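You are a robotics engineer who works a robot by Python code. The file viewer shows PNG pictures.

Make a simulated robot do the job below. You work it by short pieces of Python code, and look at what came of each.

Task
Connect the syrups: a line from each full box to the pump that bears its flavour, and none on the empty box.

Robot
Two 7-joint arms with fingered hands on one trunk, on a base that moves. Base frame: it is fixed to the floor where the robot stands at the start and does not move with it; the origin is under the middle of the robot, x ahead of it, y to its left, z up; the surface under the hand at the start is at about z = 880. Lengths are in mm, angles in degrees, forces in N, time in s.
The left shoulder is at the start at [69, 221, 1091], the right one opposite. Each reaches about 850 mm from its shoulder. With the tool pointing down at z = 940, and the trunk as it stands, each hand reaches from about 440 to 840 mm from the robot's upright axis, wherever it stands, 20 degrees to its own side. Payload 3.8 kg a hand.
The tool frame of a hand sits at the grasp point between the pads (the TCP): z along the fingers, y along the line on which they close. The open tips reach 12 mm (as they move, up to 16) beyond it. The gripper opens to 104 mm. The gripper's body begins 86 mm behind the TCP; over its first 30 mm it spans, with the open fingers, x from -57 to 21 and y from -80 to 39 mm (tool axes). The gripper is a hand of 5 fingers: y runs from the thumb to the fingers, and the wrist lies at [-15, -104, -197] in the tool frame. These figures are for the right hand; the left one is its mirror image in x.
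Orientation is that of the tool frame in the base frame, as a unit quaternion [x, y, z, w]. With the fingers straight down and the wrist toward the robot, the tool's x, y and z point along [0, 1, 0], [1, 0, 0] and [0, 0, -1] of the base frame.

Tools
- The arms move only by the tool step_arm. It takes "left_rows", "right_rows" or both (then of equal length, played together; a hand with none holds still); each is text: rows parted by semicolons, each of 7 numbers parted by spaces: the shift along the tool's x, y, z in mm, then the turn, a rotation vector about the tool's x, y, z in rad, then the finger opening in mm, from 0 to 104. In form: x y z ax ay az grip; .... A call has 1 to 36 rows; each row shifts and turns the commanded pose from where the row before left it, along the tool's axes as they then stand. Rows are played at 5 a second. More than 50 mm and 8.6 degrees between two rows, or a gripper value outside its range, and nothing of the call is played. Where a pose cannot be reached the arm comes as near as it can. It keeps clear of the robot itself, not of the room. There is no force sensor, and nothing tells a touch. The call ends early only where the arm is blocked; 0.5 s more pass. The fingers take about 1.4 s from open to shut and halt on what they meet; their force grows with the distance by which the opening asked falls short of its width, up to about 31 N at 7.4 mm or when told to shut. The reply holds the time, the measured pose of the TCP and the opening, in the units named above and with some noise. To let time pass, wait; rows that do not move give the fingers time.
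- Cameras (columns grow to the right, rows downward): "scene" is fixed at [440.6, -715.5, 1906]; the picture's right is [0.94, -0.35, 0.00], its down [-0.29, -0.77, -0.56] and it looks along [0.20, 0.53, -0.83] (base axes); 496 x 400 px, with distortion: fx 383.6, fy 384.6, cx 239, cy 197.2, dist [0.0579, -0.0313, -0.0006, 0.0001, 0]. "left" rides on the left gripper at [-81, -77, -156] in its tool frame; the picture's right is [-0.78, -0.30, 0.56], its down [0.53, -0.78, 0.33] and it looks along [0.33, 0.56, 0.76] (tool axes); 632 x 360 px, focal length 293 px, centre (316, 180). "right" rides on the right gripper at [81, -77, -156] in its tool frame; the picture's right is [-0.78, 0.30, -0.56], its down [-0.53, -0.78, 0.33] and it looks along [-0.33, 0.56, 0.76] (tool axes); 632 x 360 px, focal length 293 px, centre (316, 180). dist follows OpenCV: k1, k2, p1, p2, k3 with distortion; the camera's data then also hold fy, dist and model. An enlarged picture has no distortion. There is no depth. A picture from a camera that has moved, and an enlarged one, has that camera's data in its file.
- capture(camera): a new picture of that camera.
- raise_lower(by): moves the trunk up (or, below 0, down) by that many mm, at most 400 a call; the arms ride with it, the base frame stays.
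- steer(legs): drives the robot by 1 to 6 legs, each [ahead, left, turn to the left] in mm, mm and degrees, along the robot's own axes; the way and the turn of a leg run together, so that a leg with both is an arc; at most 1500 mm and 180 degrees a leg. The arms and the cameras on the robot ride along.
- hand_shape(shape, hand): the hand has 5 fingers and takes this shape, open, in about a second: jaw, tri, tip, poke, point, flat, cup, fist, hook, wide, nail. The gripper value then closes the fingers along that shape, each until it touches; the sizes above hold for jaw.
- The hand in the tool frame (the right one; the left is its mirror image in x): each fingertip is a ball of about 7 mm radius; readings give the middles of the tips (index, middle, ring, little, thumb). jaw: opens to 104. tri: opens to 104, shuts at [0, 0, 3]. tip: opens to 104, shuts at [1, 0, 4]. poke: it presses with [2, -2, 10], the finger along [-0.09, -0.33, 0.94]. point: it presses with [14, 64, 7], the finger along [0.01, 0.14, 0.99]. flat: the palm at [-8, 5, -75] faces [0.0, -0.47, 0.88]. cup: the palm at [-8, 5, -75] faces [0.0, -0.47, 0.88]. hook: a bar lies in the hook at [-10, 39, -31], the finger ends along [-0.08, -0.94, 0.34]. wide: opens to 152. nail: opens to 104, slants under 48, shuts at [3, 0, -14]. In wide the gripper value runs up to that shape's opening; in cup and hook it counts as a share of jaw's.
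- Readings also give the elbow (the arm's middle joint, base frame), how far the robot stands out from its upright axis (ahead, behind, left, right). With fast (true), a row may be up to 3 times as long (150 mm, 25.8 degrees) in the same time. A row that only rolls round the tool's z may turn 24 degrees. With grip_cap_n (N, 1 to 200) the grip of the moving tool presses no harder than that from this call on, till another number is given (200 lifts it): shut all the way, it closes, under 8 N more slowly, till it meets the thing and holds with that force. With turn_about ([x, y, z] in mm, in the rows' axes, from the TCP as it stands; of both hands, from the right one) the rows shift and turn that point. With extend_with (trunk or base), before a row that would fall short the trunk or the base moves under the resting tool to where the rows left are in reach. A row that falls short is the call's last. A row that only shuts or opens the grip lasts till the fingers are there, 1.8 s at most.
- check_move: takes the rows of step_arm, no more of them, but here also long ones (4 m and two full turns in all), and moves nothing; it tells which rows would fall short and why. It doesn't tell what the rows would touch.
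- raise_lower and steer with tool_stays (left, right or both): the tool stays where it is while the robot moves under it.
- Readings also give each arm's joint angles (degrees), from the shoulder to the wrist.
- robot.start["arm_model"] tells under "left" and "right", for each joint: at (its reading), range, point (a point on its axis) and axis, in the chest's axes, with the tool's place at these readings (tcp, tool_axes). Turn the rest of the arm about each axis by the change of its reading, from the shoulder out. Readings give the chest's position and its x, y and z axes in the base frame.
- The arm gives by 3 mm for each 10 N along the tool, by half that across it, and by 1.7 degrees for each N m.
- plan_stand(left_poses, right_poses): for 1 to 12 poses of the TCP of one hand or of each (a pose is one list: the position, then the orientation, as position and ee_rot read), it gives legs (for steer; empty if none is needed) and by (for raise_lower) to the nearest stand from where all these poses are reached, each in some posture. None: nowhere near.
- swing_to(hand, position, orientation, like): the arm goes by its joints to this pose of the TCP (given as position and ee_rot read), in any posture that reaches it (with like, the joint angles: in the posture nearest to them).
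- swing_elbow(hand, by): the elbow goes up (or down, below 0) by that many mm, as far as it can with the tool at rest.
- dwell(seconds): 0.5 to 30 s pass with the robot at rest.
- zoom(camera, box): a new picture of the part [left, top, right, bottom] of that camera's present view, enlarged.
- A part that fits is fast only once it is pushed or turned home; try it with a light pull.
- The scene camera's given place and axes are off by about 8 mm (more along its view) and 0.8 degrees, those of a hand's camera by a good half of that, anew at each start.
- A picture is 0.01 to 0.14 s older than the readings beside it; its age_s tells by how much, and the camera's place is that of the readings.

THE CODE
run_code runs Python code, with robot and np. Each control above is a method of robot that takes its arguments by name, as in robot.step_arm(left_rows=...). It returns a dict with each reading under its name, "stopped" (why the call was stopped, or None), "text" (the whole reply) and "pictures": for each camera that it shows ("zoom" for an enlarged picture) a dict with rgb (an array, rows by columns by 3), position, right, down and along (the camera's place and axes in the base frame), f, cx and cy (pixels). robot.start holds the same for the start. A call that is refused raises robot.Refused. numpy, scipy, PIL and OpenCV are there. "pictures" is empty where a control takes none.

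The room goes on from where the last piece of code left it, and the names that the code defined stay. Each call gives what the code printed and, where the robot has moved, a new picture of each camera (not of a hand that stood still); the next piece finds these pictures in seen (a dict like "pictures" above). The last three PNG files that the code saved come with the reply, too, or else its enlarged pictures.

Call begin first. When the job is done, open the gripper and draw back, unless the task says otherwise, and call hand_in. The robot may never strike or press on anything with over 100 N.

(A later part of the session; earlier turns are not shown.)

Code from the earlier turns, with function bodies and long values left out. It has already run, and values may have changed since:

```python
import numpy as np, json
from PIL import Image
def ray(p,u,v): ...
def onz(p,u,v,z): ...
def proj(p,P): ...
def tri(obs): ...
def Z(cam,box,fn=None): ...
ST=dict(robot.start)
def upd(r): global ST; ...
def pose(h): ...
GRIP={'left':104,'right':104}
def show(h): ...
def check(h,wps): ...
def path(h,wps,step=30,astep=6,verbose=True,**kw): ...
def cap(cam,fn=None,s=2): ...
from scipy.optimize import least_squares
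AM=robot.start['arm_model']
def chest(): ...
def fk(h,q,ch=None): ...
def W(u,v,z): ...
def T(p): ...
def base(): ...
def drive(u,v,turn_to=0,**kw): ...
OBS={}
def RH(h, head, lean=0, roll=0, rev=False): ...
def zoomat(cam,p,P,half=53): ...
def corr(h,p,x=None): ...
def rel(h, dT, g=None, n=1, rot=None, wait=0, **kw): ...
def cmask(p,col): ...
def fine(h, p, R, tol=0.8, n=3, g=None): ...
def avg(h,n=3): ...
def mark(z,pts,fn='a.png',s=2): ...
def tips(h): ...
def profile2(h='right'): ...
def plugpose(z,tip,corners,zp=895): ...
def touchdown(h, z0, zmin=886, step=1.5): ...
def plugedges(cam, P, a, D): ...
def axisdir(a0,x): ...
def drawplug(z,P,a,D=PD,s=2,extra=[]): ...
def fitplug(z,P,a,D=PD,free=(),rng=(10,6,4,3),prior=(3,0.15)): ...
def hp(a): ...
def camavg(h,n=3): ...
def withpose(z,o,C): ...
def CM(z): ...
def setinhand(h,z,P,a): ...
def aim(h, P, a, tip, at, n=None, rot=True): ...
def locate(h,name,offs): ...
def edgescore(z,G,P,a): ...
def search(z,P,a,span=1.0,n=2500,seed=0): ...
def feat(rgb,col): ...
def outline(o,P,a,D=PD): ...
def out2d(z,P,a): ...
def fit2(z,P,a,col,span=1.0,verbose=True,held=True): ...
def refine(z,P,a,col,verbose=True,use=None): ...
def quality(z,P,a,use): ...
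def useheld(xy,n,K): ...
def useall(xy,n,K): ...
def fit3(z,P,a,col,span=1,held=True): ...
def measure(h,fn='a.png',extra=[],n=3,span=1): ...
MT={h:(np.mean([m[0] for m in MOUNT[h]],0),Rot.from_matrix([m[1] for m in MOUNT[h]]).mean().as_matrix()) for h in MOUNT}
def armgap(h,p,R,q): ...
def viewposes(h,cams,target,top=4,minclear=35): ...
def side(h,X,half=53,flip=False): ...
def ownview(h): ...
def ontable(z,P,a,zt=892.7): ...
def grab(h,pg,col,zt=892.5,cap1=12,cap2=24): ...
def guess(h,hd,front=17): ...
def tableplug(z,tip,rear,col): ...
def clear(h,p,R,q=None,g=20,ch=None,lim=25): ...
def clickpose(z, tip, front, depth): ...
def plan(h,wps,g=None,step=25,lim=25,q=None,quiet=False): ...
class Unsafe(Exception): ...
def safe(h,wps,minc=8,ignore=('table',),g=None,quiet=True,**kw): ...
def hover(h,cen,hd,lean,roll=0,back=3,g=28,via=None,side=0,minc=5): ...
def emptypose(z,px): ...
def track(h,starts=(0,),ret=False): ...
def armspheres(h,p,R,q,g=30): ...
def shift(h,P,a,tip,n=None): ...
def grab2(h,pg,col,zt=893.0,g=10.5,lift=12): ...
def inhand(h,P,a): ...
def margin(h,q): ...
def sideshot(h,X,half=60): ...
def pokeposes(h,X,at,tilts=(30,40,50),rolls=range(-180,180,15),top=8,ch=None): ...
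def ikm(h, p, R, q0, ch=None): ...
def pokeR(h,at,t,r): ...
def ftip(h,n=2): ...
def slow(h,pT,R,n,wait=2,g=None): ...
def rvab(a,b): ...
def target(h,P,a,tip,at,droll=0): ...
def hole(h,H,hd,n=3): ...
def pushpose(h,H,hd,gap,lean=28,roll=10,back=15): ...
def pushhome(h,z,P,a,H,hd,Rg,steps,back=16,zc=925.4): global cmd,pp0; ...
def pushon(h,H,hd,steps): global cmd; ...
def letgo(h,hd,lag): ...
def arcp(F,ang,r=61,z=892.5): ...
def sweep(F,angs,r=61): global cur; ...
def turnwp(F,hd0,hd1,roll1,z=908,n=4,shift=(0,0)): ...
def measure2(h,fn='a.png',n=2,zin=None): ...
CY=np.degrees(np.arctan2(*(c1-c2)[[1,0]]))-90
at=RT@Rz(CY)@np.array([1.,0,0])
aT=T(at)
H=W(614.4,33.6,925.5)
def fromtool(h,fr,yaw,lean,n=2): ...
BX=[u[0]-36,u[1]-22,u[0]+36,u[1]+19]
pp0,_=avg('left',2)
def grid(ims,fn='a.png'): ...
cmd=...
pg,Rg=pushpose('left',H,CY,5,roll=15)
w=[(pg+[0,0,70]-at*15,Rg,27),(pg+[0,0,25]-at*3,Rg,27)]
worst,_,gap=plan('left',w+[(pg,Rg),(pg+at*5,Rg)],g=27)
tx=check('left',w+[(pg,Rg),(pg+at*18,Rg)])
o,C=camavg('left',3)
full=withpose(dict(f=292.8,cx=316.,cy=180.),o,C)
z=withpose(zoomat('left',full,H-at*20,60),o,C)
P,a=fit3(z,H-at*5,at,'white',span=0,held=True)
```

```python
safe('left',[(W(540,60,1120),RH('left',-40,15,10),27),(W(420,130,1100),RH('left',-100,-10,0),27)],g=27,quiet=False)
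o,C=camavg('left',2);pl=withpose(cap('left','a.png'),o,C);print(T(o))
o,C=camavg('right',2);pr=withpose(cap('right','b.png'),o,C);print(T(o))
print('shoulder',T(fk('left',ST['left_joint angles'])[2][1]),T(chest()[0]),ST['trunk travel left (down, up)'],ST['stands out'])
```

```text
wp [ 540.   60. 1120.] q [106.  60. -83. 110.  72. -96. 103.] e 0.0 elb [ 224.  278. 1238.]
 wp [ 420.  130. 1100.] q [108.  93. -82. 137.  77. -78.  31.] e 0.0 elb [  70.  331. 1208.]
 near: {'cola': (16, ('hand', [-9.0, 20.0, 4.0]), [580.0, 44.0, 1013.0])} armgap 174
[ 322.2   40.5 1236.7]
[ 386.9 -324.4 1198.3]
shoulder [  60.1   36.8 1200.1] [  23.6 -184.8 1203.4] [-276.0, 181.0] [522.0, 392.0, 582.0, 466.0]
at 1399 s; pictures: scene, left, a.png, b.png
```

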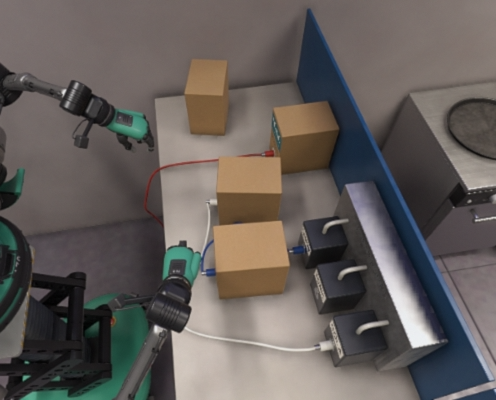

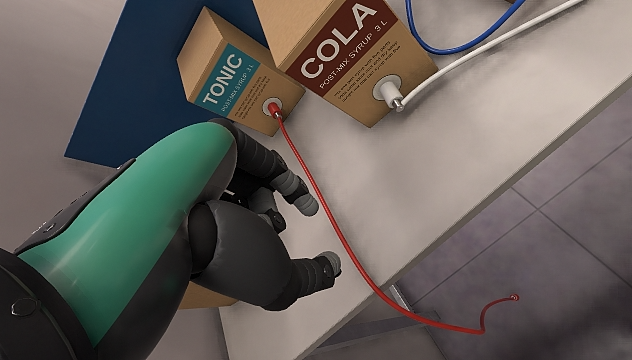

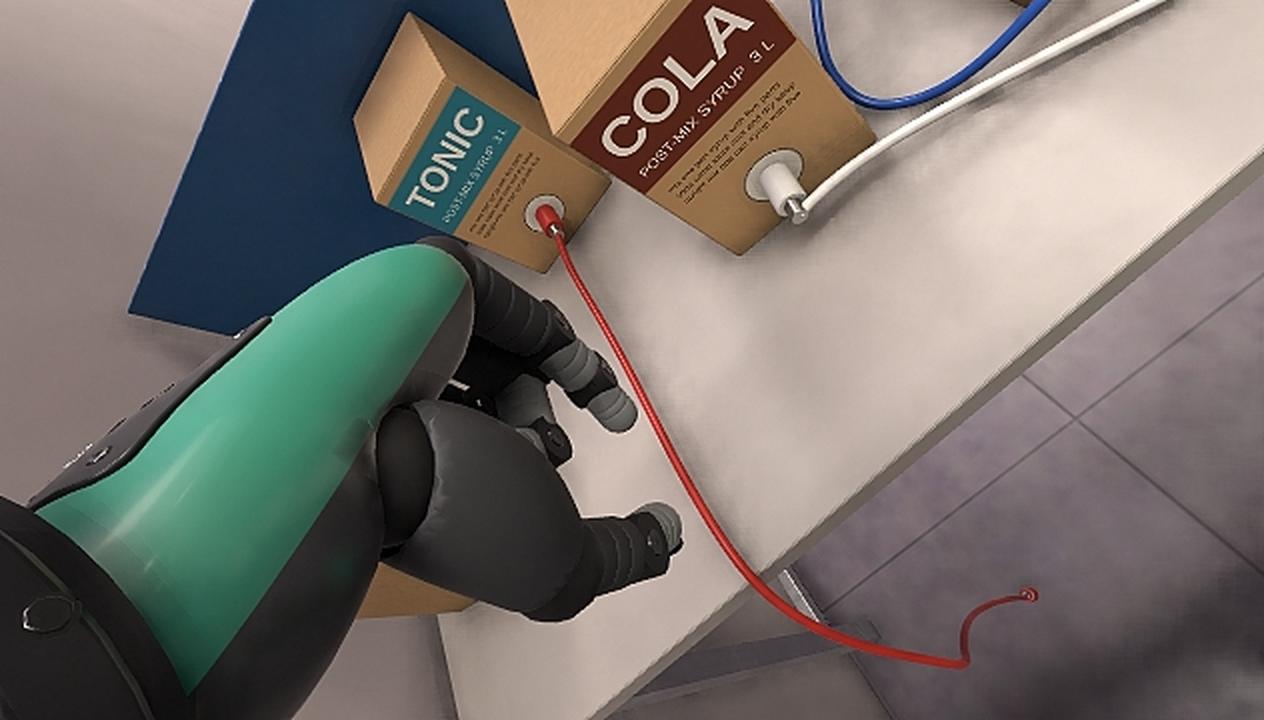

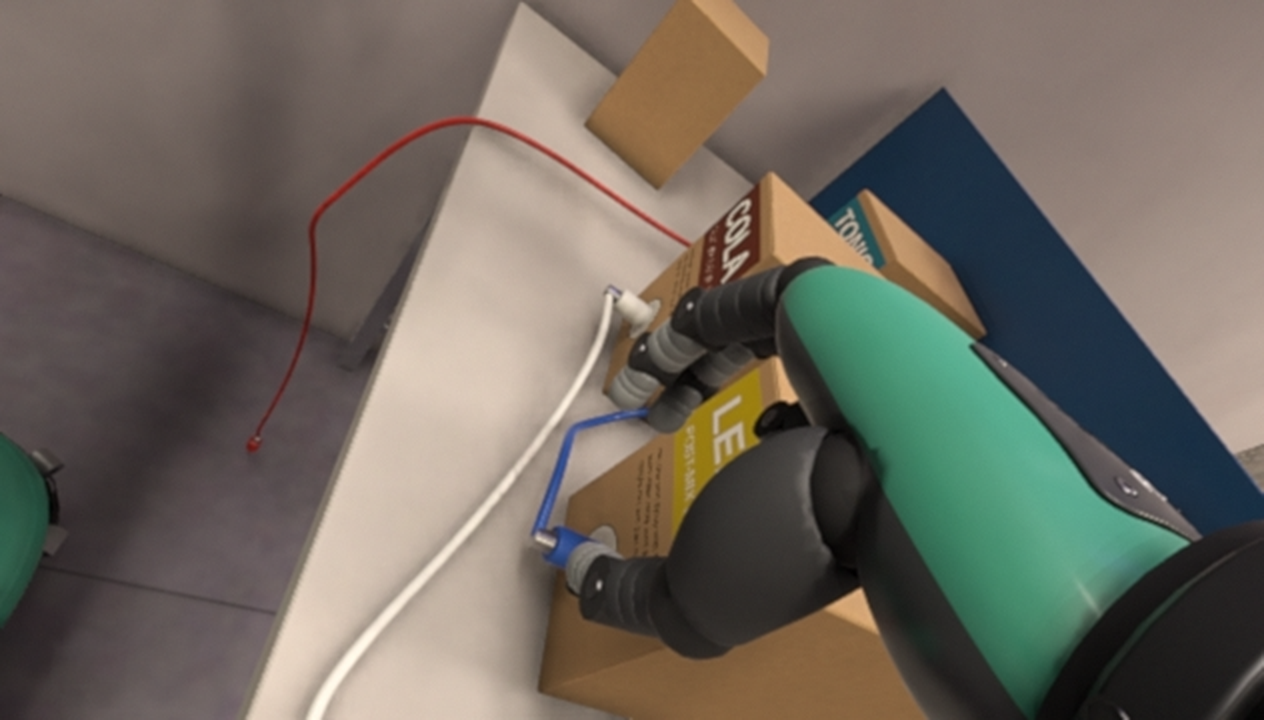

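```python
Lp=np.array([(720,535),(760,588),(800,620),(860,647),(920,660),(962,665),(967,655),(963,635),(970,617),(990,604),(1012,599),(1029,595)])/2-0.25
Rp=np.array([(470,121),(430,128),(380,160),(335,195),(315,220),(312,260),(309,310),(298,355),(278,398),(262,428),(253,444)])/2-0.25
def pdist(x,poly):
    d=[]
    for i in range(len(poly)-1):
        ab=poly[i+1]-poly[i];t=np.clip((x-poly[i])@ab/(ab@ab),0,1);d.append(np.linalg.norm(poly[i]+t*ab-x))
    return min(d)
HC=[]
for u,v in Rp:
    o,d=ray(pr,u,v);ss=np.arange(500,1500,2.);e=np.array([pdist(proj(pl,o+d*s),Lp) for s in ss]);k=[i for i in range(1,len(ss)-1) if e[i]<1.5 and e[i]<=e[i-1] and e[i]<e[i+1]]
    print([T(o+d*ss[i]).round().tolist() for i in k],round(e.min(),1))
print(tri([(pl,514.3,297.3),(pr,126.3,221.8)]), T(tri([(pl,514.3,297.3),(pr,126.3,221.8)])[0]))
print('leg',T(onz(pl,437,316,0)))
```

```text
[[431.0, 230.0, 881.0]] 0.2
[[403.0, 229.0, 850.0]] 0.2
[[377.0, 226.0, 788.0]] 0.1
[[359.0, 134.0, 797.0], [356.0, 181.0, 756.0], [354.0, 213.0, 729.0]] 0.0
[] 2.2
[[364.0, 146.0, 694.0], [360.0, 231.0, 604.0], [359.0, 257.0, 576.0]] 0.0
[[382.0, 194.0, 560.0], [381.0, 258.0, 481.0], [380.0, 335.0, 386.0]] 0.1
[[395.0, 228.0, 416.0], [396.0, 306.0, 306.0], [398.0, 421.0, 143.0]] 0.0
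[[399.0, 236.0, 279.0], [403.0, 410.0, -7.0]] 0.0
[[399.0, 233.0, 179.0]] 0.0
[] 2.7
(array([442.3, 168.2,  87.8]), [3.2, 3.2]) [402.5 248.8  87.8]
leg [499.7 534.5   0. ]
at 1399 s; pictures: none, as the robot has not moved
```

```python
import inspect
        
cap('scene','s.png',2)
show('left'); show('right'); print(base(), chest())
```

```text
left p [ 435.    48.1 1101. ] x [0.35, 0.92, 0.17] y [0.94, -0.35, -0.0] z [0.06, 0.16, -0.99] w 26.6 elb [126.3, 314.5, 1208.1] q [104.5, 93.5, -78.8, 137.0, 77.5, -78.0, 30.8] t 1399.3
right p [ 437.4 -318.3 1067.7] x [-0.93, 0.36, -0.0] y [0.34, 0.9, 0.26] z [0.09, 0.24, -0.97] w 45.8 elb [155.0, -604.6, 1059.8] q [53.6, 37.7, -32.8, 108.1, 89.9, -78.0, -28.1] t 1399.3
(array([  28.5, -179.9]), 0.8000000000000007) (array([ -11.8, -185.9, 1203.4]), array([[ 1. ,  0.2,  0.1],
       [-0.2,  1. , -0. ],
       [-0.1, -0. ,  1. ]]))
at 1399 s; pictures: s.png
```

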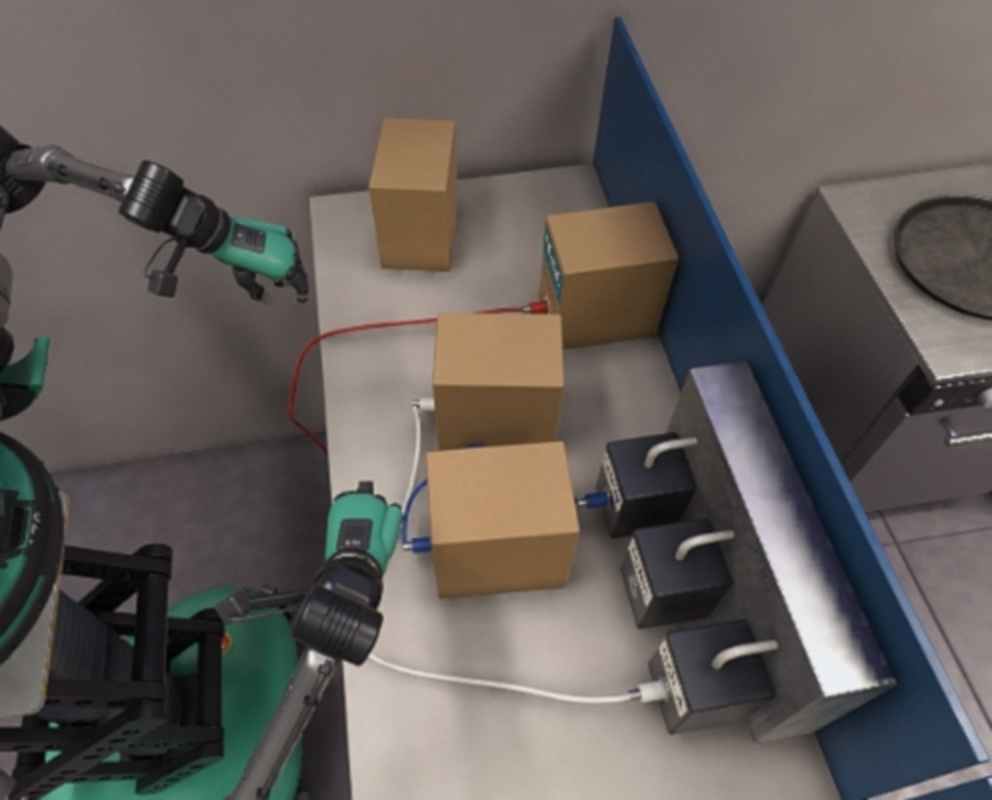

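```python
print(ST['stands out'],ST['trunk travel left (down, up)'])
print(np.array(AM['left']['range']))
print(MT)
```

```text
[522.0, 392.0, 582.0, 466.0] [-276.0, 181.0]
[[ -66.  170.]
 [ -23.  147.]
 [-147.  147.]
 [   2.  144.]
 [-164.  164.]
 [-115.  115.]
 [-172.  172.]]
{'left': (array([ -81.4,  -76.9, -156.3]), array([[-0.8,  0.5,  0.3],
       [-0.3, -0.8,  0.6],
       [ 0.6,  0.3,  0.8]])), 'right': (array([  81.7,  -78.2, -155.4]), array([[-0.8, -0.5, -0.3],
       [ 0.3, -0.8,  0.6],
       [-0.6,  0.3,  0.8]]))}
at 1399 s; pictures: none, as the robot has not moved
```

```python
try:
    safe('right',[(W(470,-260,1130),None),(W(450,-430,1150),RH('right',130,0,-10))],quiet=False)
    safe('left',[(W(350,120,1100),None),(W(345,120,1020),RH('left',-90,-55,0))],quiet=False)
except Unsafe as e: print('UNSAFE',e)
show('left');show('right')
```

```text
wp [ 470. -260. 1130.] q [ 59.  41. -28. 110.  96. -84. -24.] e 0.0 elb [ 269. -583. 1085.]
 wp [ 450. -430. 1150.] q [ 32.  69.   5. 125.  92. -81.   1.] e 0.0 elb [ 141. -679. 1124.]
 near: {} armgap 277
 wp [ 350.  120. 1100.] q [ 96. 102. -65. 144.  88. -80.  29.] e 17.0 elb [  20.  327. 1212.]
 wp [ 345.  120. 1020.] q [ 127.   44. -134.  144.   54. -115.   76.] e 47.3 elb [ 258.  228. 1300.]
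 near: {} armgap 317
UNSAFE {} gap 316 left hand would fall short: row 1, 2, 3, 4 (row 1: joint 4 at its end (1 is at the shoulder); short by 31.0 mm and 0.0 degrees; the last pose is in reach with the trunk moved by 100.0 mm; with extend_with the robot looks for a place from which the rows are in reach)
left fingertips at the last pose, as now bent (base frame): [[384.0, 52.0, 1017.0], [352.0, 20.0, 1054.0], [350.0, 24.0, 1071.0], [349.0, 25.0, 1085.0], [342.0, 59.0, 1017.0]]
left p [ 434.6   48.1 1101.1] x [0.35, 0.92, 0.17] y [0.93, -0.36, -0.0] z [0.06, 0.16, -0.99] w 26.6 elb [126.9, 314.3, 1207.6] q [104.6, 93.6, -78.7, 137.0, 77.6, -78.0, 30.8] t 1401.8
right p [ 360.1 -507.4 1152.6] x [-0.49, 0.87, 0.01] y [0.86, 0.48, 0.17] z [0.15, 0.09, -0.98] w 45.8 elb [-5.0, -698.2, 1142.6] q [30.1, 74.1, 5.5, 125.2, 96.1, -76.7, 0.4] t 1401.8
at 1402 s; pictures: scene, right
```

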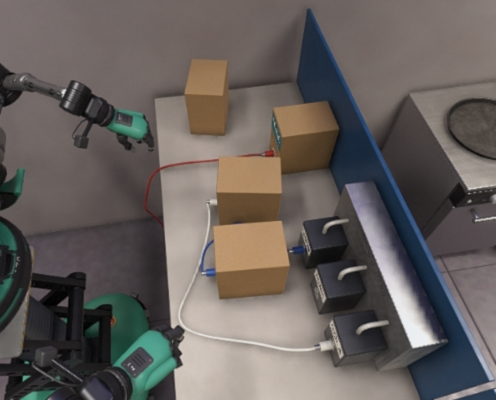

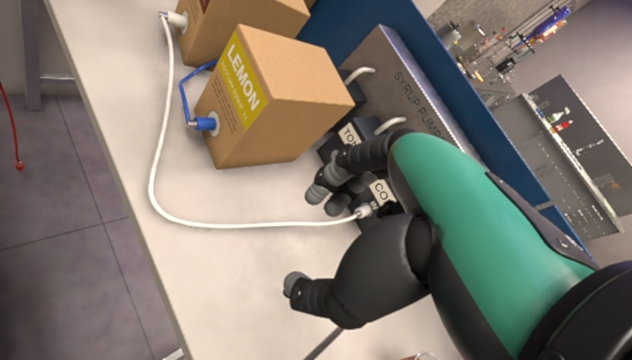

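```python
OBS['table']=(np.array([726.,0.,840.]),np.array([284.,2000.,42.]),0)
wps=[(W(385,120,1000),RH('left',-95,-12,0)),(W(345,110,900),RH('left',-90,-15,0)),(W(335,110,780),RH('left',-90,-25,0)),(W(335,110,680),RH('left',-90,-35,0))]
plan('left',wps,lim=60);print(check('left',wps))
```

```text
wp [ 385.  120. 1000.] q [ 76.  96. -71. 144.  60. -70.  44.] e 15.1 elb [  54.  330. 1210.]
 wp [345. 110. 900.] q [ 14.  88. -34. 144.  33. -72.  61.] e 31.5 elb [  84.  328. 1178.]
 wp [335. 110. 780.] q [ -2.  69. -44. 136.  -9. -79.  62.] e 20.9 elb [  61.  301. 1073.]
 wp [335. 110. 680.] q [  0.  51. -55. 114. -26. -79.  60.] e 0.0 elb [ 58. 248. 996.]
 near: {'table': (48, ('hand', [-9.0, 42.0, -22.0]), [342.0, 110.0, 870.0])} armgap 342
left hand would fall short: row 2, 3, 4, 5, 6, 7 (row 2: joint 4 at its end (1 is at the shoulder); short by 51.0 mm and 2.0 degrees; another posture of the arm reaches the last pose; with extend_with the robot looks for a place from which the rows are in reach)
left fingertips at the last pose, as now bent (base frame): [[371.0, 45.0, 676.0], [343.0, 27.0, 724.0], [342.0, 37.0, 739.0], [341.0, 42.0, 751.0], [330.0, 51.0, 676.0]]
at 1402 s; pictures: scene
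```

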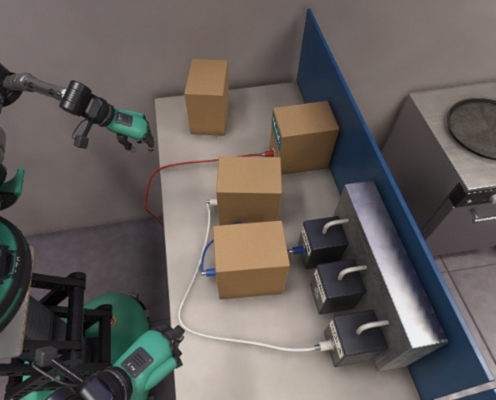

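```python
drive(-55,-180)
show('left');print(T(pose('left')[0]),T(pose('right')[0]))
wps=[(W(350,120,1000),RH('left',-95,-12,0)),(W(360,110,900),RH('left',-90,-15,0)),(W(350,110,780),RH('left',-90,-25,0)),(W(335,110,680),RH('left',-90,-35,0))]
plan('left',wps,lim=60);print(check('left',wps))
```

```text
base (array([ -55.8, -185. ]), -0.29999999999999893) None [476.0, 381.0, 582.0, 578.0]
left p [ 356.5   58.7 1099.6] x [0.36, 0.92, 0.17] y [0.93, -0.37, -0.0] z [0.06, 0.16, -0.99] w 26.6 elb [51.3, 325.9, 1206.3] q [104.6, 93.6, -78.7, 137.0, 77.5, -78.0, 30.8] t 1403.8
[ 339.   125.1 1099.6] [ 363.  -435.6 1150.5]
 wp [ 350.  120. 1000.] q [ 94.  91. -90. 140.  55. -71.  46.] e 0.0 elb [   5.  330. 1201.]
 wp [360. 110. 900.] q [ 83.  80. -99. 134.  32. -70.  63.] e 0.0 elb [  56.  321. 1180.]
 wp [350. 110. 780.] q [  70.   65. -109.  122.   11.  -74.   76.] e 0.0 elb [ 111.  291. 1131.]
 wp [335. 110. 680.] q [  60.   49. -114.  103.    2.  -80.   83.] e 0.0 elb [ 147.  240. 1069.]
 near: {'table': (33, ('hand', [-9.0, 42.0, -22.0]), [357.0, 110.0, 870.0])} armgap 342
every row is in reach
left fingertips at the last pose, as now bent (base frame): [[369.0, 43.0, 677.0], [340.0, 25.0, 725.0], [339.0, 35.0, 740.0], [339.0, 40.0, 752.0], [328.0, 49.0, 678.0]]
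at 1404 s; pictures: scene, right, left
```

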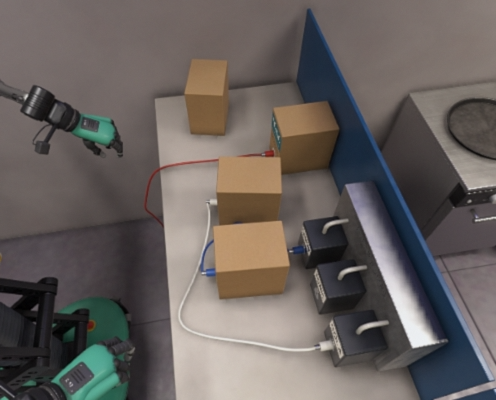

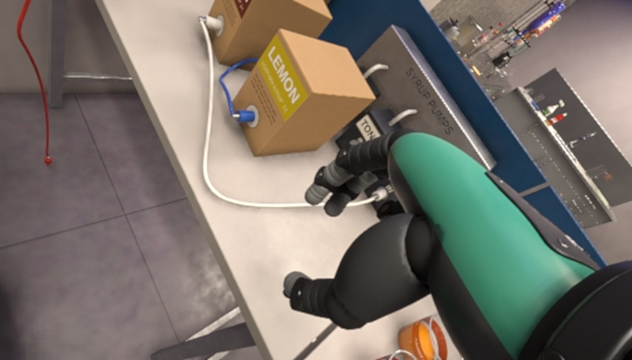

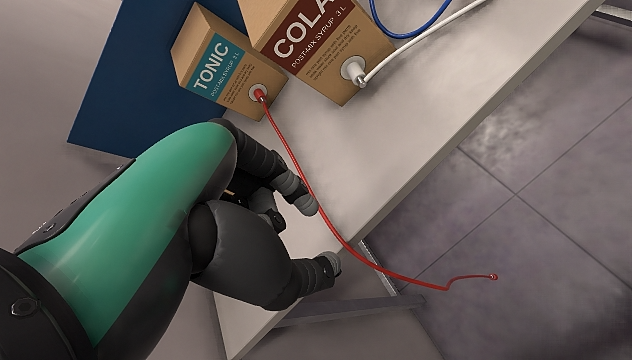

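```python
upd(robot.hand_shape(shape='tri',hand='left'));GRIP['left']=45
wps=[(W(345,115,1000),RH('left',-95,-12,0)),(W(352,105,900),RH('left',-90,-15,0)),(W(345,105,780),RH('left',-90,-25,0)),(W(335,105,680),RH('left',-90,-35,0))]
try: safe('left',wps,ignore=(),g=45)
except Unsafe as e: print('UNSAFE',e)
show('left');print(ST['stands out'],ST['trunk travel left (down, up)'])
```

```text
near: {} armgap 342
left p [349.3  38.6 677.1] x [0.15, 0.81, 0.57] y [0.98, -0.19, 0.0] z [0.11, 0.56, -0.82] w 44.4 elb [189.8, 203.3, 1066.3] q [59.1, 48.3, -112.7, 102.8, 1.8, -80.0, 83.1] t 1408.9
[474.0, 381.0, 497.0, 578.0] [-275.0, 181.0]
at 1409 s; pictures: scene, left
```

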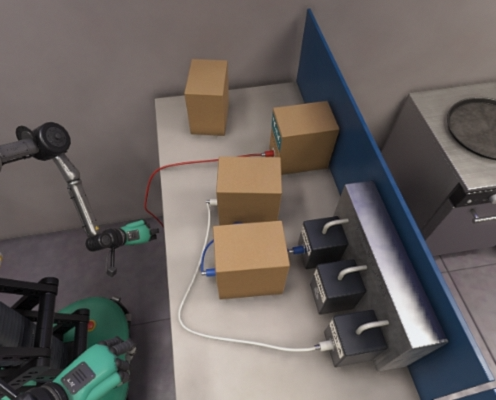

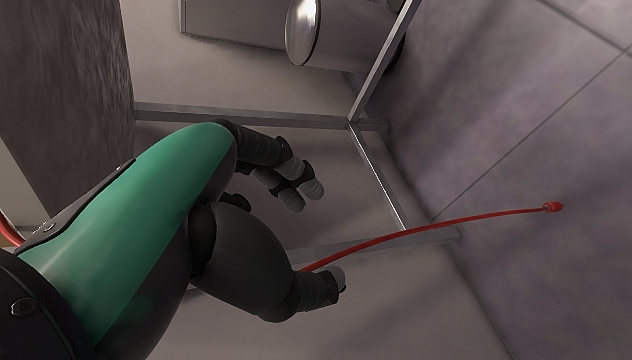

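```python
V1=corr('left',cap('left'))
drive(20,-180,tool_stays='left')
print(T(pose('left')[0]),T(pose('right')[0]))
r=upd(robot.raise_lower(by=-120,tool_stays='right'));print(r['stopped'])
print(T(pose('left')[0]),T(pose('right')[0]),T(chest()[0]),chest()[1].round(2),ST['stands out'],ST['trunk travel left (down, up)'])
show('left');show('right')
```

```text
base (array([  15.4, -176.2]), 0.20000000000000107) None [473.0, 390.0, 508.0, 579.0]
[332.9 103.9 678.1] [ 434.  -432.6 1153.3]
None
[334.6 103.9 559.1] [ 434.1 -433.  1153.4] [  56.1 -177.7 1078.4] [[ 0.9  0.2  0.2]
 [-0.2  1.  -0. ]
 [-0.2  0.   1. ]] [473.0, 390.0, 521.0, 564.0] [-156.0, 301.0]
left p [348.2  38.8 559.1] x [0.15, 0.81, 0.57] y [0.98, -0.19, 0.0] z [0.11, 0.56, -0.82] w 44.4 elb [164.3, 244.1, 888.5] q [15.8, 56.3, -68.4, 118.9, -24.7, -85.9, 68.5] t 1413.6
right p [ 344.4 -507.3 1153.4] x [-0.47, 0.88, 0.0] y [0.87, 0.46, 0.18] z [0.15, 0.08, -0.98] w 45.8 elb [89.0, -694.4, 1058.8] q [83.4, 66.9, -13.0, 116.2, 102.5, -98.8, 10.5] t 1413.6
at 1414 s; pictures: scene, right, left
```

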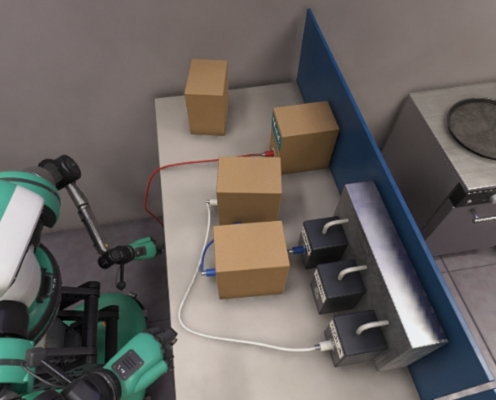

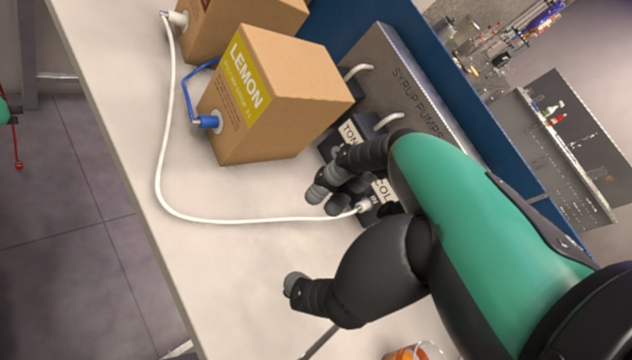

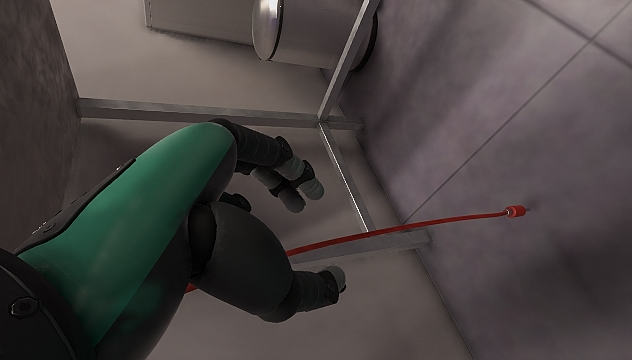

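```python
V2=corr('left',cap('left'))
for by in(-75,-75):
    r=upd(robot.raise_lower(by=by,tool_stays='right'));print(r['stopped'])
    print(T(pose('left')[0]),T(pose('right')[0]),T(chest()[0]),T(chest()[1][:,2]*100),ST['stands out'],ST['trunk travel left (down, up)'],'elbows',T(ST['left_elbow']),T(ST['right_elbow']))
    if r['stopped']:break
show('left');show('right')
V3=corr('left',cap('left','a.png'))
```

```text
None
[334.5 104.4 483. ] [ 434.5 -431.6 1154.5] [  93.1 -178.2  989.8] [35.8 -0.1 93.4] [473.0, 390.0, 496.0, 533.0] [-81.0, 376.0] elbows [ 35.  239.9 783. ] [ 299.2 -635.6 1021.2]
None
[333.5 103.9 409.1] [ 434.6 -431.8 1154. ] [ 133.3 -177.8  897. ] [50.  -0.1 86.6] [474.0, 390.0, 399.0, 517.0] [-6.0, 451.0] elbows [-38.5 155.3 704. ] [ 304.3 -621.  1015.4]
left p [347.1  39.  409.1] x [0.15, 0.81, 0.57] y [0.98, -0.18, -0.0] z [0.1, 0.56, -0.82] w 44.4 elb [-8.4, 159.8, 704.0] q [-25.2, 23.9, -16.3, 132.3, -52.2, -61.6, 38.4] t 1417.4
right p [ 345.1 -506.2 1154. ] x [-0.47, 0.88, 0.0] y [0.87, 0.46, 0.18] z [0.15, 0.08, -0.98] w 45.8 elb [181.4, -667.3, 1015.4] q [159.3, 53.4, -46.9, 84.5, 111.3, -115.7, 15.3] t 1417.4
at 1417 s; pictures: scene, left, a.png
```

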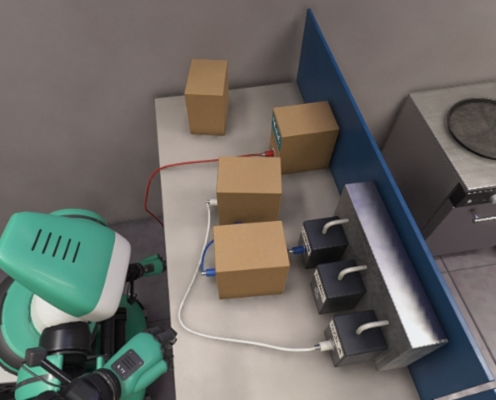

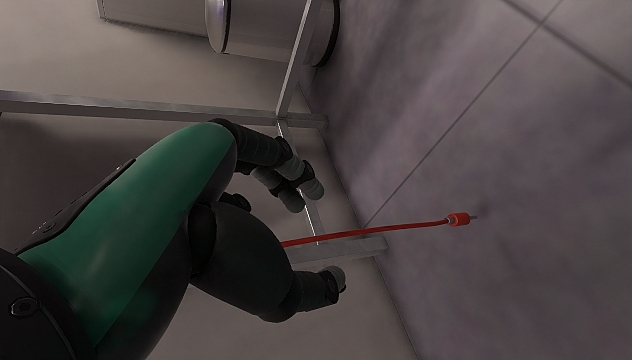

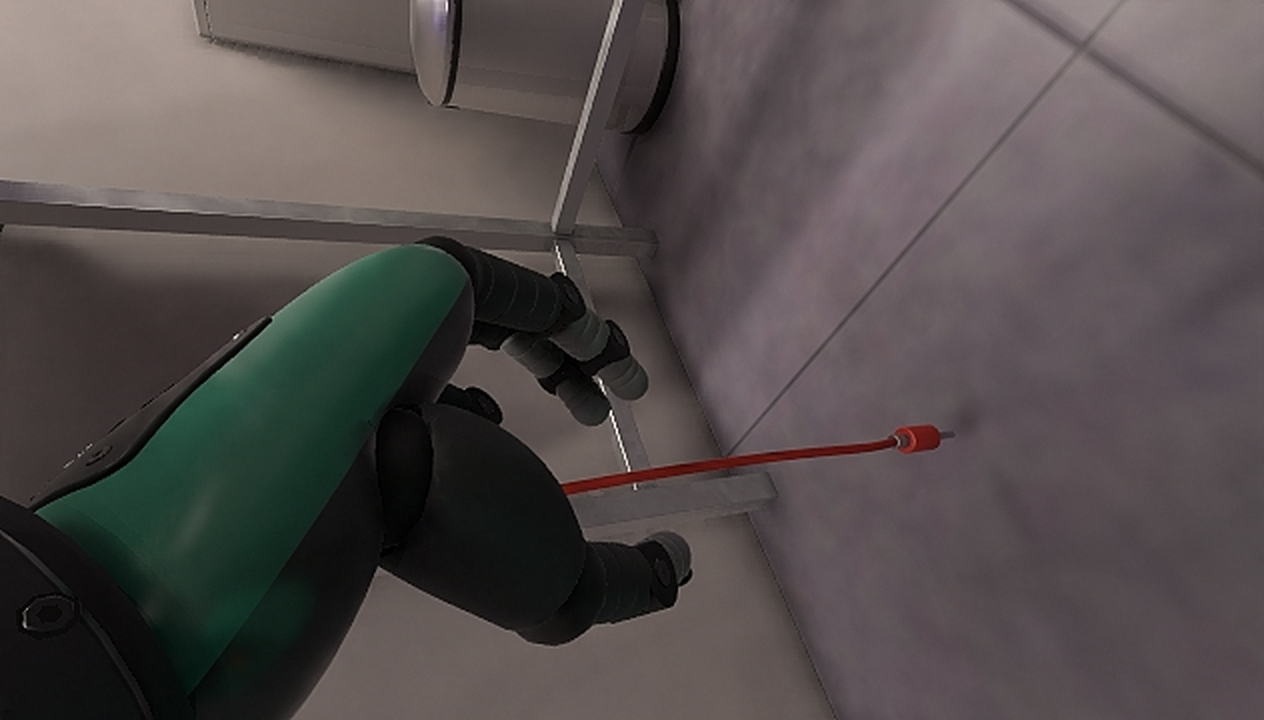

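```python
X,e=tri([(V1,553,207),(V2,516,211),(V3,459,219)]);print(T(X),e)
z=corr('left',zoomat('left',V3,X,40));Image.fromarray(z['rgb']).save('a.png')
XT=T(X)
q0=ST['left_joint angles']
for hd in(-130,-110,-90,-70):
  for lean in(-60,-70,-80,-90):
    R=RH('left',hd,lean,0);q,e=ikm('left',X+np.array([0,0,5]),R,q0)
    print(hd,lean,q.round(),round(e,1),margin('left',q),'cam',T(X+R@MT['left'][0]).round(),'wrist',T(X+R@np.array([15,-104,-197])).round())
```

```text
[403.  254.5  73.2] [0.2, 0.5, 0.3]
-130 -60 [  32.   16.  -32.   11. -143.  -44.  121.] 64.9 (9, 4) cam [231. 169.  81.] wrist [219. 196. 185.]
-130 -70 [  30.   14.  -25.   11. -146.  -48.  112.] 81.6 (8, 4) cam [232. 170.  50.] wrist [208. 183. 155.]
-130 -80 [  30.   13.  -21.   11. -147.  -52.  106.] 100.1 (8, 4) cam [236. 175.  20.] wrist [200. 175. 122.]
-130 -90 [  29.   13.  -27.   11. -139.  -56.   99.] 120.1 (8, 4) cam [244. 184.  -8.] wrist [197. 170.  88.]
-110 -60 [  34.   12.  -30.   11. -119.  -42.  110.] 60.0 (8, 4) cam [271. 115.  81.] wrist [250. 137. 185.]
-110 -70 [  33.   11.  -33.   11. -114.  -48.  102.] 77.4 (8, 4) cam [271. 117.  50.] wrist [244. 121. 155.]
-110 -80 [  33.   10.  -34.   11. -112.  -52.   95.] 96.6 (8, 4) cam [273. 123.  20.] wrist [240. 110. 122.]
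-110 -90 [  33.   10.  -43.   11. -102.  -57.   90.] 116.9 (8, 4) cam [277. 134.  -8.] wrist [238. 105.  88.]
-90 -60 [ 37.   9. -33.  11. -91. -44.  98.] 61.9 (8, 4) cam [326.  78.  81.] wrist [299.  91. 185.]
-90 -70 [ 36.   8. -29.  11. -95. -49.  92.] 80.2 (8, 4) cam [326.  80.  50.] wrist [299.  75. 155.]
-90 -80 [ 36.   7. -36.  11. -88. -54.  87.] 99.8 (8, 4) cam [326.  86.  20.] wrist [299.  63. 122.]
-90 -90 [ 35.   6. -28.  11. -97. -57.  82.] 120.2 (8, 4) cam [326.  98.  -8.] wrist [299.  57.  88.]
-70 -60 [ 42.   8. -45.  11. -57. -48.  91.] 70.3 (8, 4) cam [391.  63.  81.] wrist [361.  66. 185.]
-70 -70 [ 41.   6. -33.  11. -69. -52.  85.] 89.3 (8, 4) cam [390.  64.  50.] wrist [367.  50. 155.]
-70 -80 [ 40.   4. -21.  11. -82. -56.  80.] 109.2 (8, 4) cam [388.  70.  20.] wrist [371.  39. 122.]
-70 -90 [ 39.   3. -15.  11. -90. -59.  75.] 129.6 (8, 4) cam [384.  81.  -8.] wrist [373.  34.  88.]
at 1417 s; pictures: a.png
```

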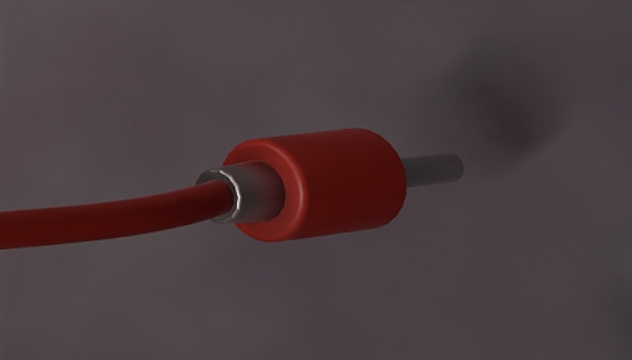

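```python
for zz in (170,185,200):
  for lean in(-60,-70,-80):
    R=RH('left',-90,lean,0);q,e=ikm('left',W(402,248,zz),R,q0);print(zz,lean,q.round(),round(e,1))
OBS['floor']=(np.array([0,0,-50.]),np.array([3000.,3000,50]),0)
wps=[(W(365,120,330),RH('left',-90,-50,0)),(W(400,150,215),RH('left',-90,-68,0))]
plan('left',wps,lim=80,g=45);print(check('left',wps))
```

```text
170 -60 [ 28.  14. -34.  33. -80. -57.  82.] 0.0
170 -70 [ 37.   5. -28.  11. -95. -62.  88.] 12.1
170 -80 [ 36.   4. -25.  11. -99. -66.  83.] 33.6
185 -60 [ 22.  17. -31.  44. -79. -57.  76.] 0.0
185 -70 [ 36.   6. -35.  13. -88. -65.  87.] 1.6
185 -80 [ 36.   4. -26.  11. -98. -68.  83.] 23.3
200 -60 [ 18.  19. -28.  53. -77. -57.  71.] 0.0
200 -70 [ 28.  13. -35.  34. -82. -66.  76.] 0.0
200 -80 [ 37.   4. -27.  11. -97. -70.  82.] 13.1
 wp [365. 120. 330.] q [ -8.  17. -23. 105. -69. -64.  43.] e 0.0 elb [ 14. 116. 638.]
 wp [400. 150. 215.] q [ 21.   6. -30.  47. -86. -71.  65.] e 0.0 elb [148.  57. 585.]
 near: {} armgap 342
every row is in reach
left fingertips at the last pose, as now bent (base frame): [[452.0, 67.0, 204.0], [454.0, 73.0, 221.0], [408.0, 33.0, 258.0], [407.0, 31.0, 270.0], [393.0, 81.0, 213.0]]
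at 1417 s; pictures: scene
```

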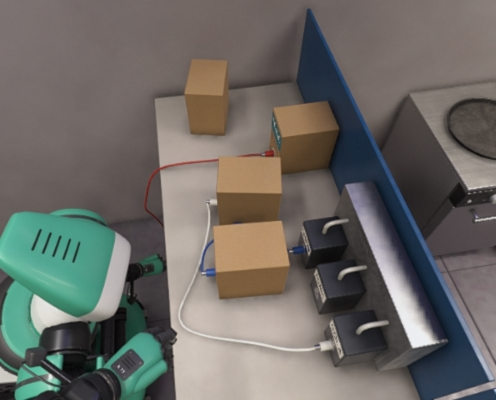

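```python
try:
    safe('left',[(W(365,120,330),RH('left',-90,-50,0))],g=45)
    o,C=camavg('left',2);V4=withpose(cap('left'),o,C)
    safe('left',[(W(400,160,210),RH('left',-90,-62,0))],g=45)
    o,C=camavg('left',2);V5=withpose(cap('left'),o,C)
except Unsafe as e: print('UNSAFE',e)
show('left')
Image.fromarray(np.vstack([V4['rgb'],V5['rgb']])).resize((1264,1440)).save('a.png')
```

```text
near: {} armgap 342
 near: {} armgap 342
left p [421.5  81.  208.8] x [0.08, 0.46, 0.89] y [0.98, -0.19, 0.0] z [0.17, 0.87, -0.46] w 44.4 elb [145.1, 52.6, 586.2] q [18.0, 9.8, -30.2, 54.0, -81.1, -66.1, 65.7] t 1422.1
at 1422 s; pictures: scene, left, a.png
```

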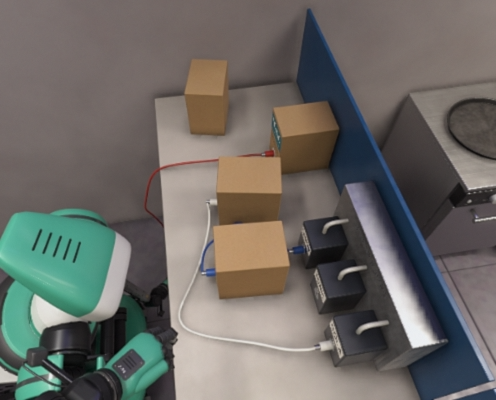

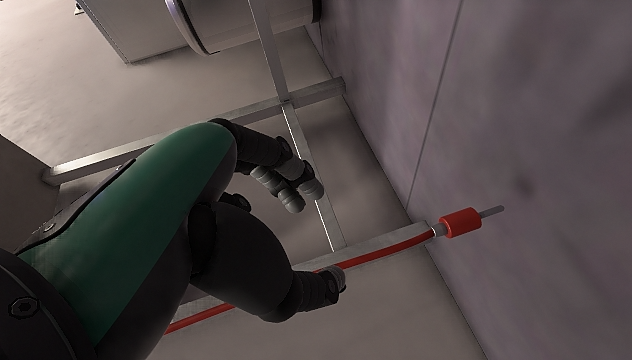

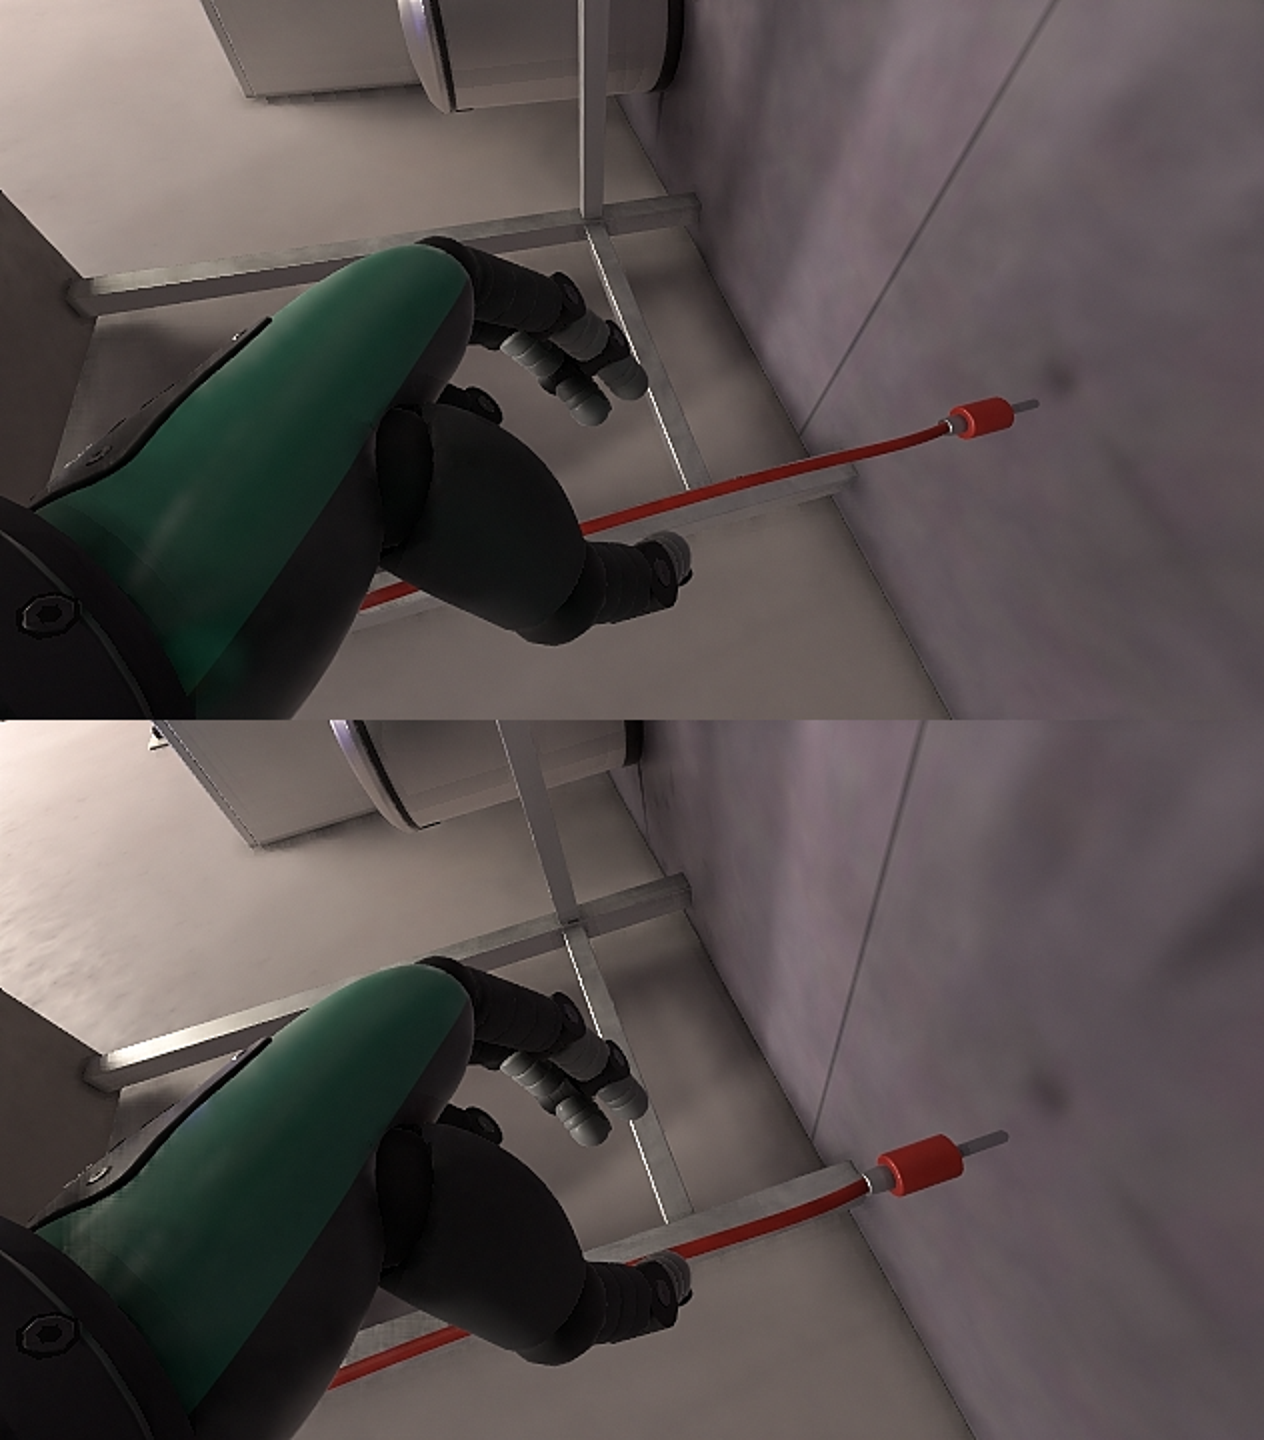

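```python
def redmask(im):
    im=im.astype(float);return (im[...,0]>50)&(im[...,0]>2.2*im[...,1])&(im[...,0]>2.2*im[...,2])
def hoseline(Vw):
    m=redmask(Vw['rgb']);pts=[]
    for x in range(100,560):
        ys=np.nonzero(m[:,x])[0]
        if 3<=len(ys)<=13 and ys.max()-ys.min()<14: pts.append((x,ys.mean()))
    return np.array(pts)
Vs=[V5]
for u in(450,350):
    safe('left',[(W(u,160,210),RH('left',-90,-62,0))],g=45)
    o,C=camavg('left',2);Vs.append(withpose(cap('left'),o,C))
Ls=[hoseline(v) for v in Vs]
def hoseat(Vs,Ls,zz):
    rs=[]
    for v,L in zip(Vs,Ls):
        # intersect every pixel ray with height zz is ill-posed; use curve distance instead
        rs.append(L)
    def f(x):
        P=W(x[0],x[1],zz);out=[]
        for v,L in zip(Vs,Ls):
            c=proj(v,P);k=np.abs(L[:,0]-c[0]).argsort()[:30];co=np.polyfit(L[k,0],L[k,1],1);out.append(np.polyval(co,c[0])-c[1])
        return out
    s=least_squares(f,[402,248],diff_step=1e-3);return s.x,np.round(s.fun,1)
for zz in(120,140,160,180,200,220,250): print(zz,hoseat(Vs,Ls,zz))
Image.fromarray(np.vstack([v['rgb'] for v in Vs[1:]])).save('a.png')
```

```text
near: {} armgap 342
 near: {} armgap 342
120 (array([399.6, 248.6]), array([-1.7,  0.8,  0.9]))
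140 (array([397.7, 247.1]), array([-1.3,  0.5,  0.8]))
160 (array([397.4, 245.7]), array([-1.4,  0.5,  0.9]))
180 (array([397.7, 245. ]), array([-1.4,  0.5,  0.9]))
200 (array([398.4, 244.2]), array([-2.1,  0.8,  1.3]))
220 (array([398.9, 243.4]), array([-3. ,  1.2,  1.8]))
250 (array([398.9, 245.5]), array([-0.9,  0.3,  0.6]))
at 1427 s; pictures: scene, left, a.png
```

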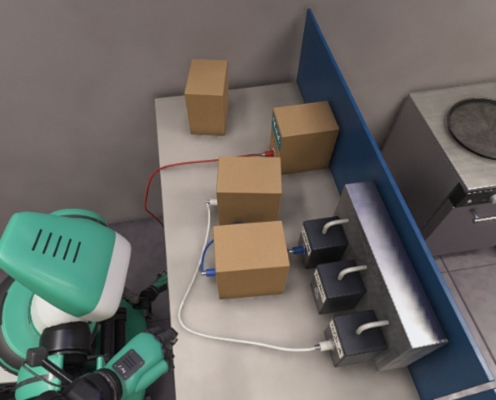

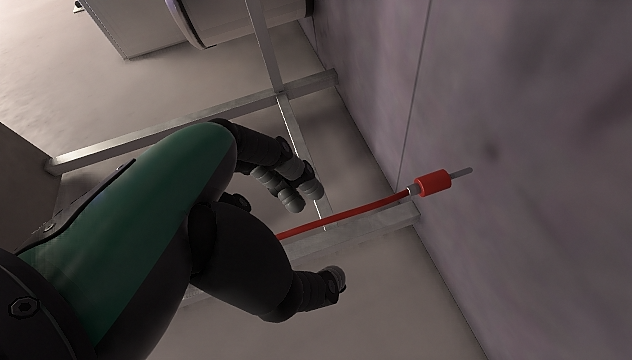

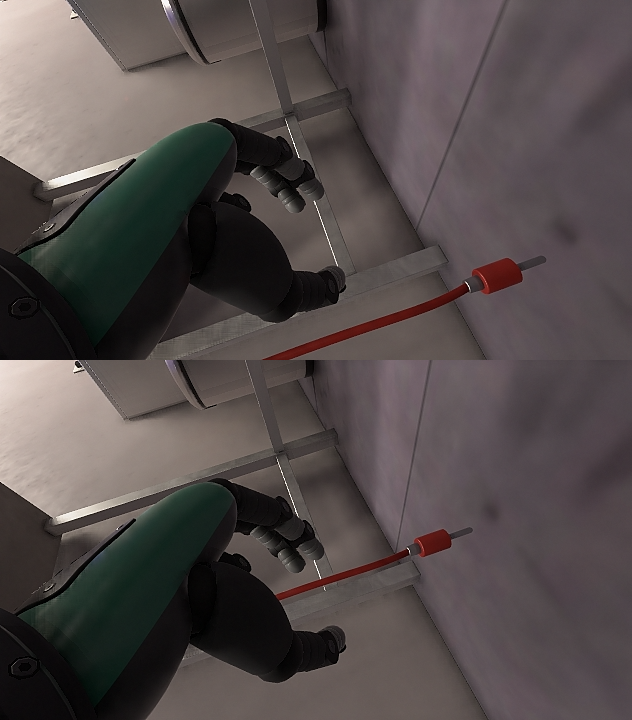

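```python
Rg=RH('left',-90,-62,0);Hs=W(397.6,245.2,172);pg=Hs-Rg@np.array([0,-0.5,-1.0])
try:
    safe('left',[(pg-Rg[:,2]*70,Rg)],g=45)
    safe('left',[(pg,Rg)],g=45,step=12)
    fine('left',pg,Rg,n=2)
except Unsafe as e: print('UNSAFE',e)
show('left');print(T(pose('left')[0]),T(pg),ST['left_fingertips'])
o,C=camavg('left',2);full=withpose(dict(f=292.8,cx=316.,cy=180.),o,C)
z=withpose(Z('left',[240,160,460,284]),o,C)
mark(z,[(Hs,(0,255,0))]+[(t,(255,255,0)) for t in tips('left')]);
```

```text
near: {} armgap 342
 near: {} armgap 342
left p [437.1 166.6 171.4] x [0.09, 0.46, 0.88] y [0.98, -0.19, 0.0] z [0.17, 0.87, -0.47] w 44.4 elb [196.0, 52.4, 590.2] q [28.4, 12.2, -32.4, 30.1, -84.3, -58.6, 83.3] t 1433.7
[397.7 246.2 171.4] [398.1 246.1 171.5] [[-9.8, 28.9, 4.0], [9.0, 29.7, 4.2], [24.7, -7.2, -55.5], [35.9, -8.8, -61.2], [0.6, -31.5, 3.3]]
at 1435 s; pictures: scene, left, a.png
```

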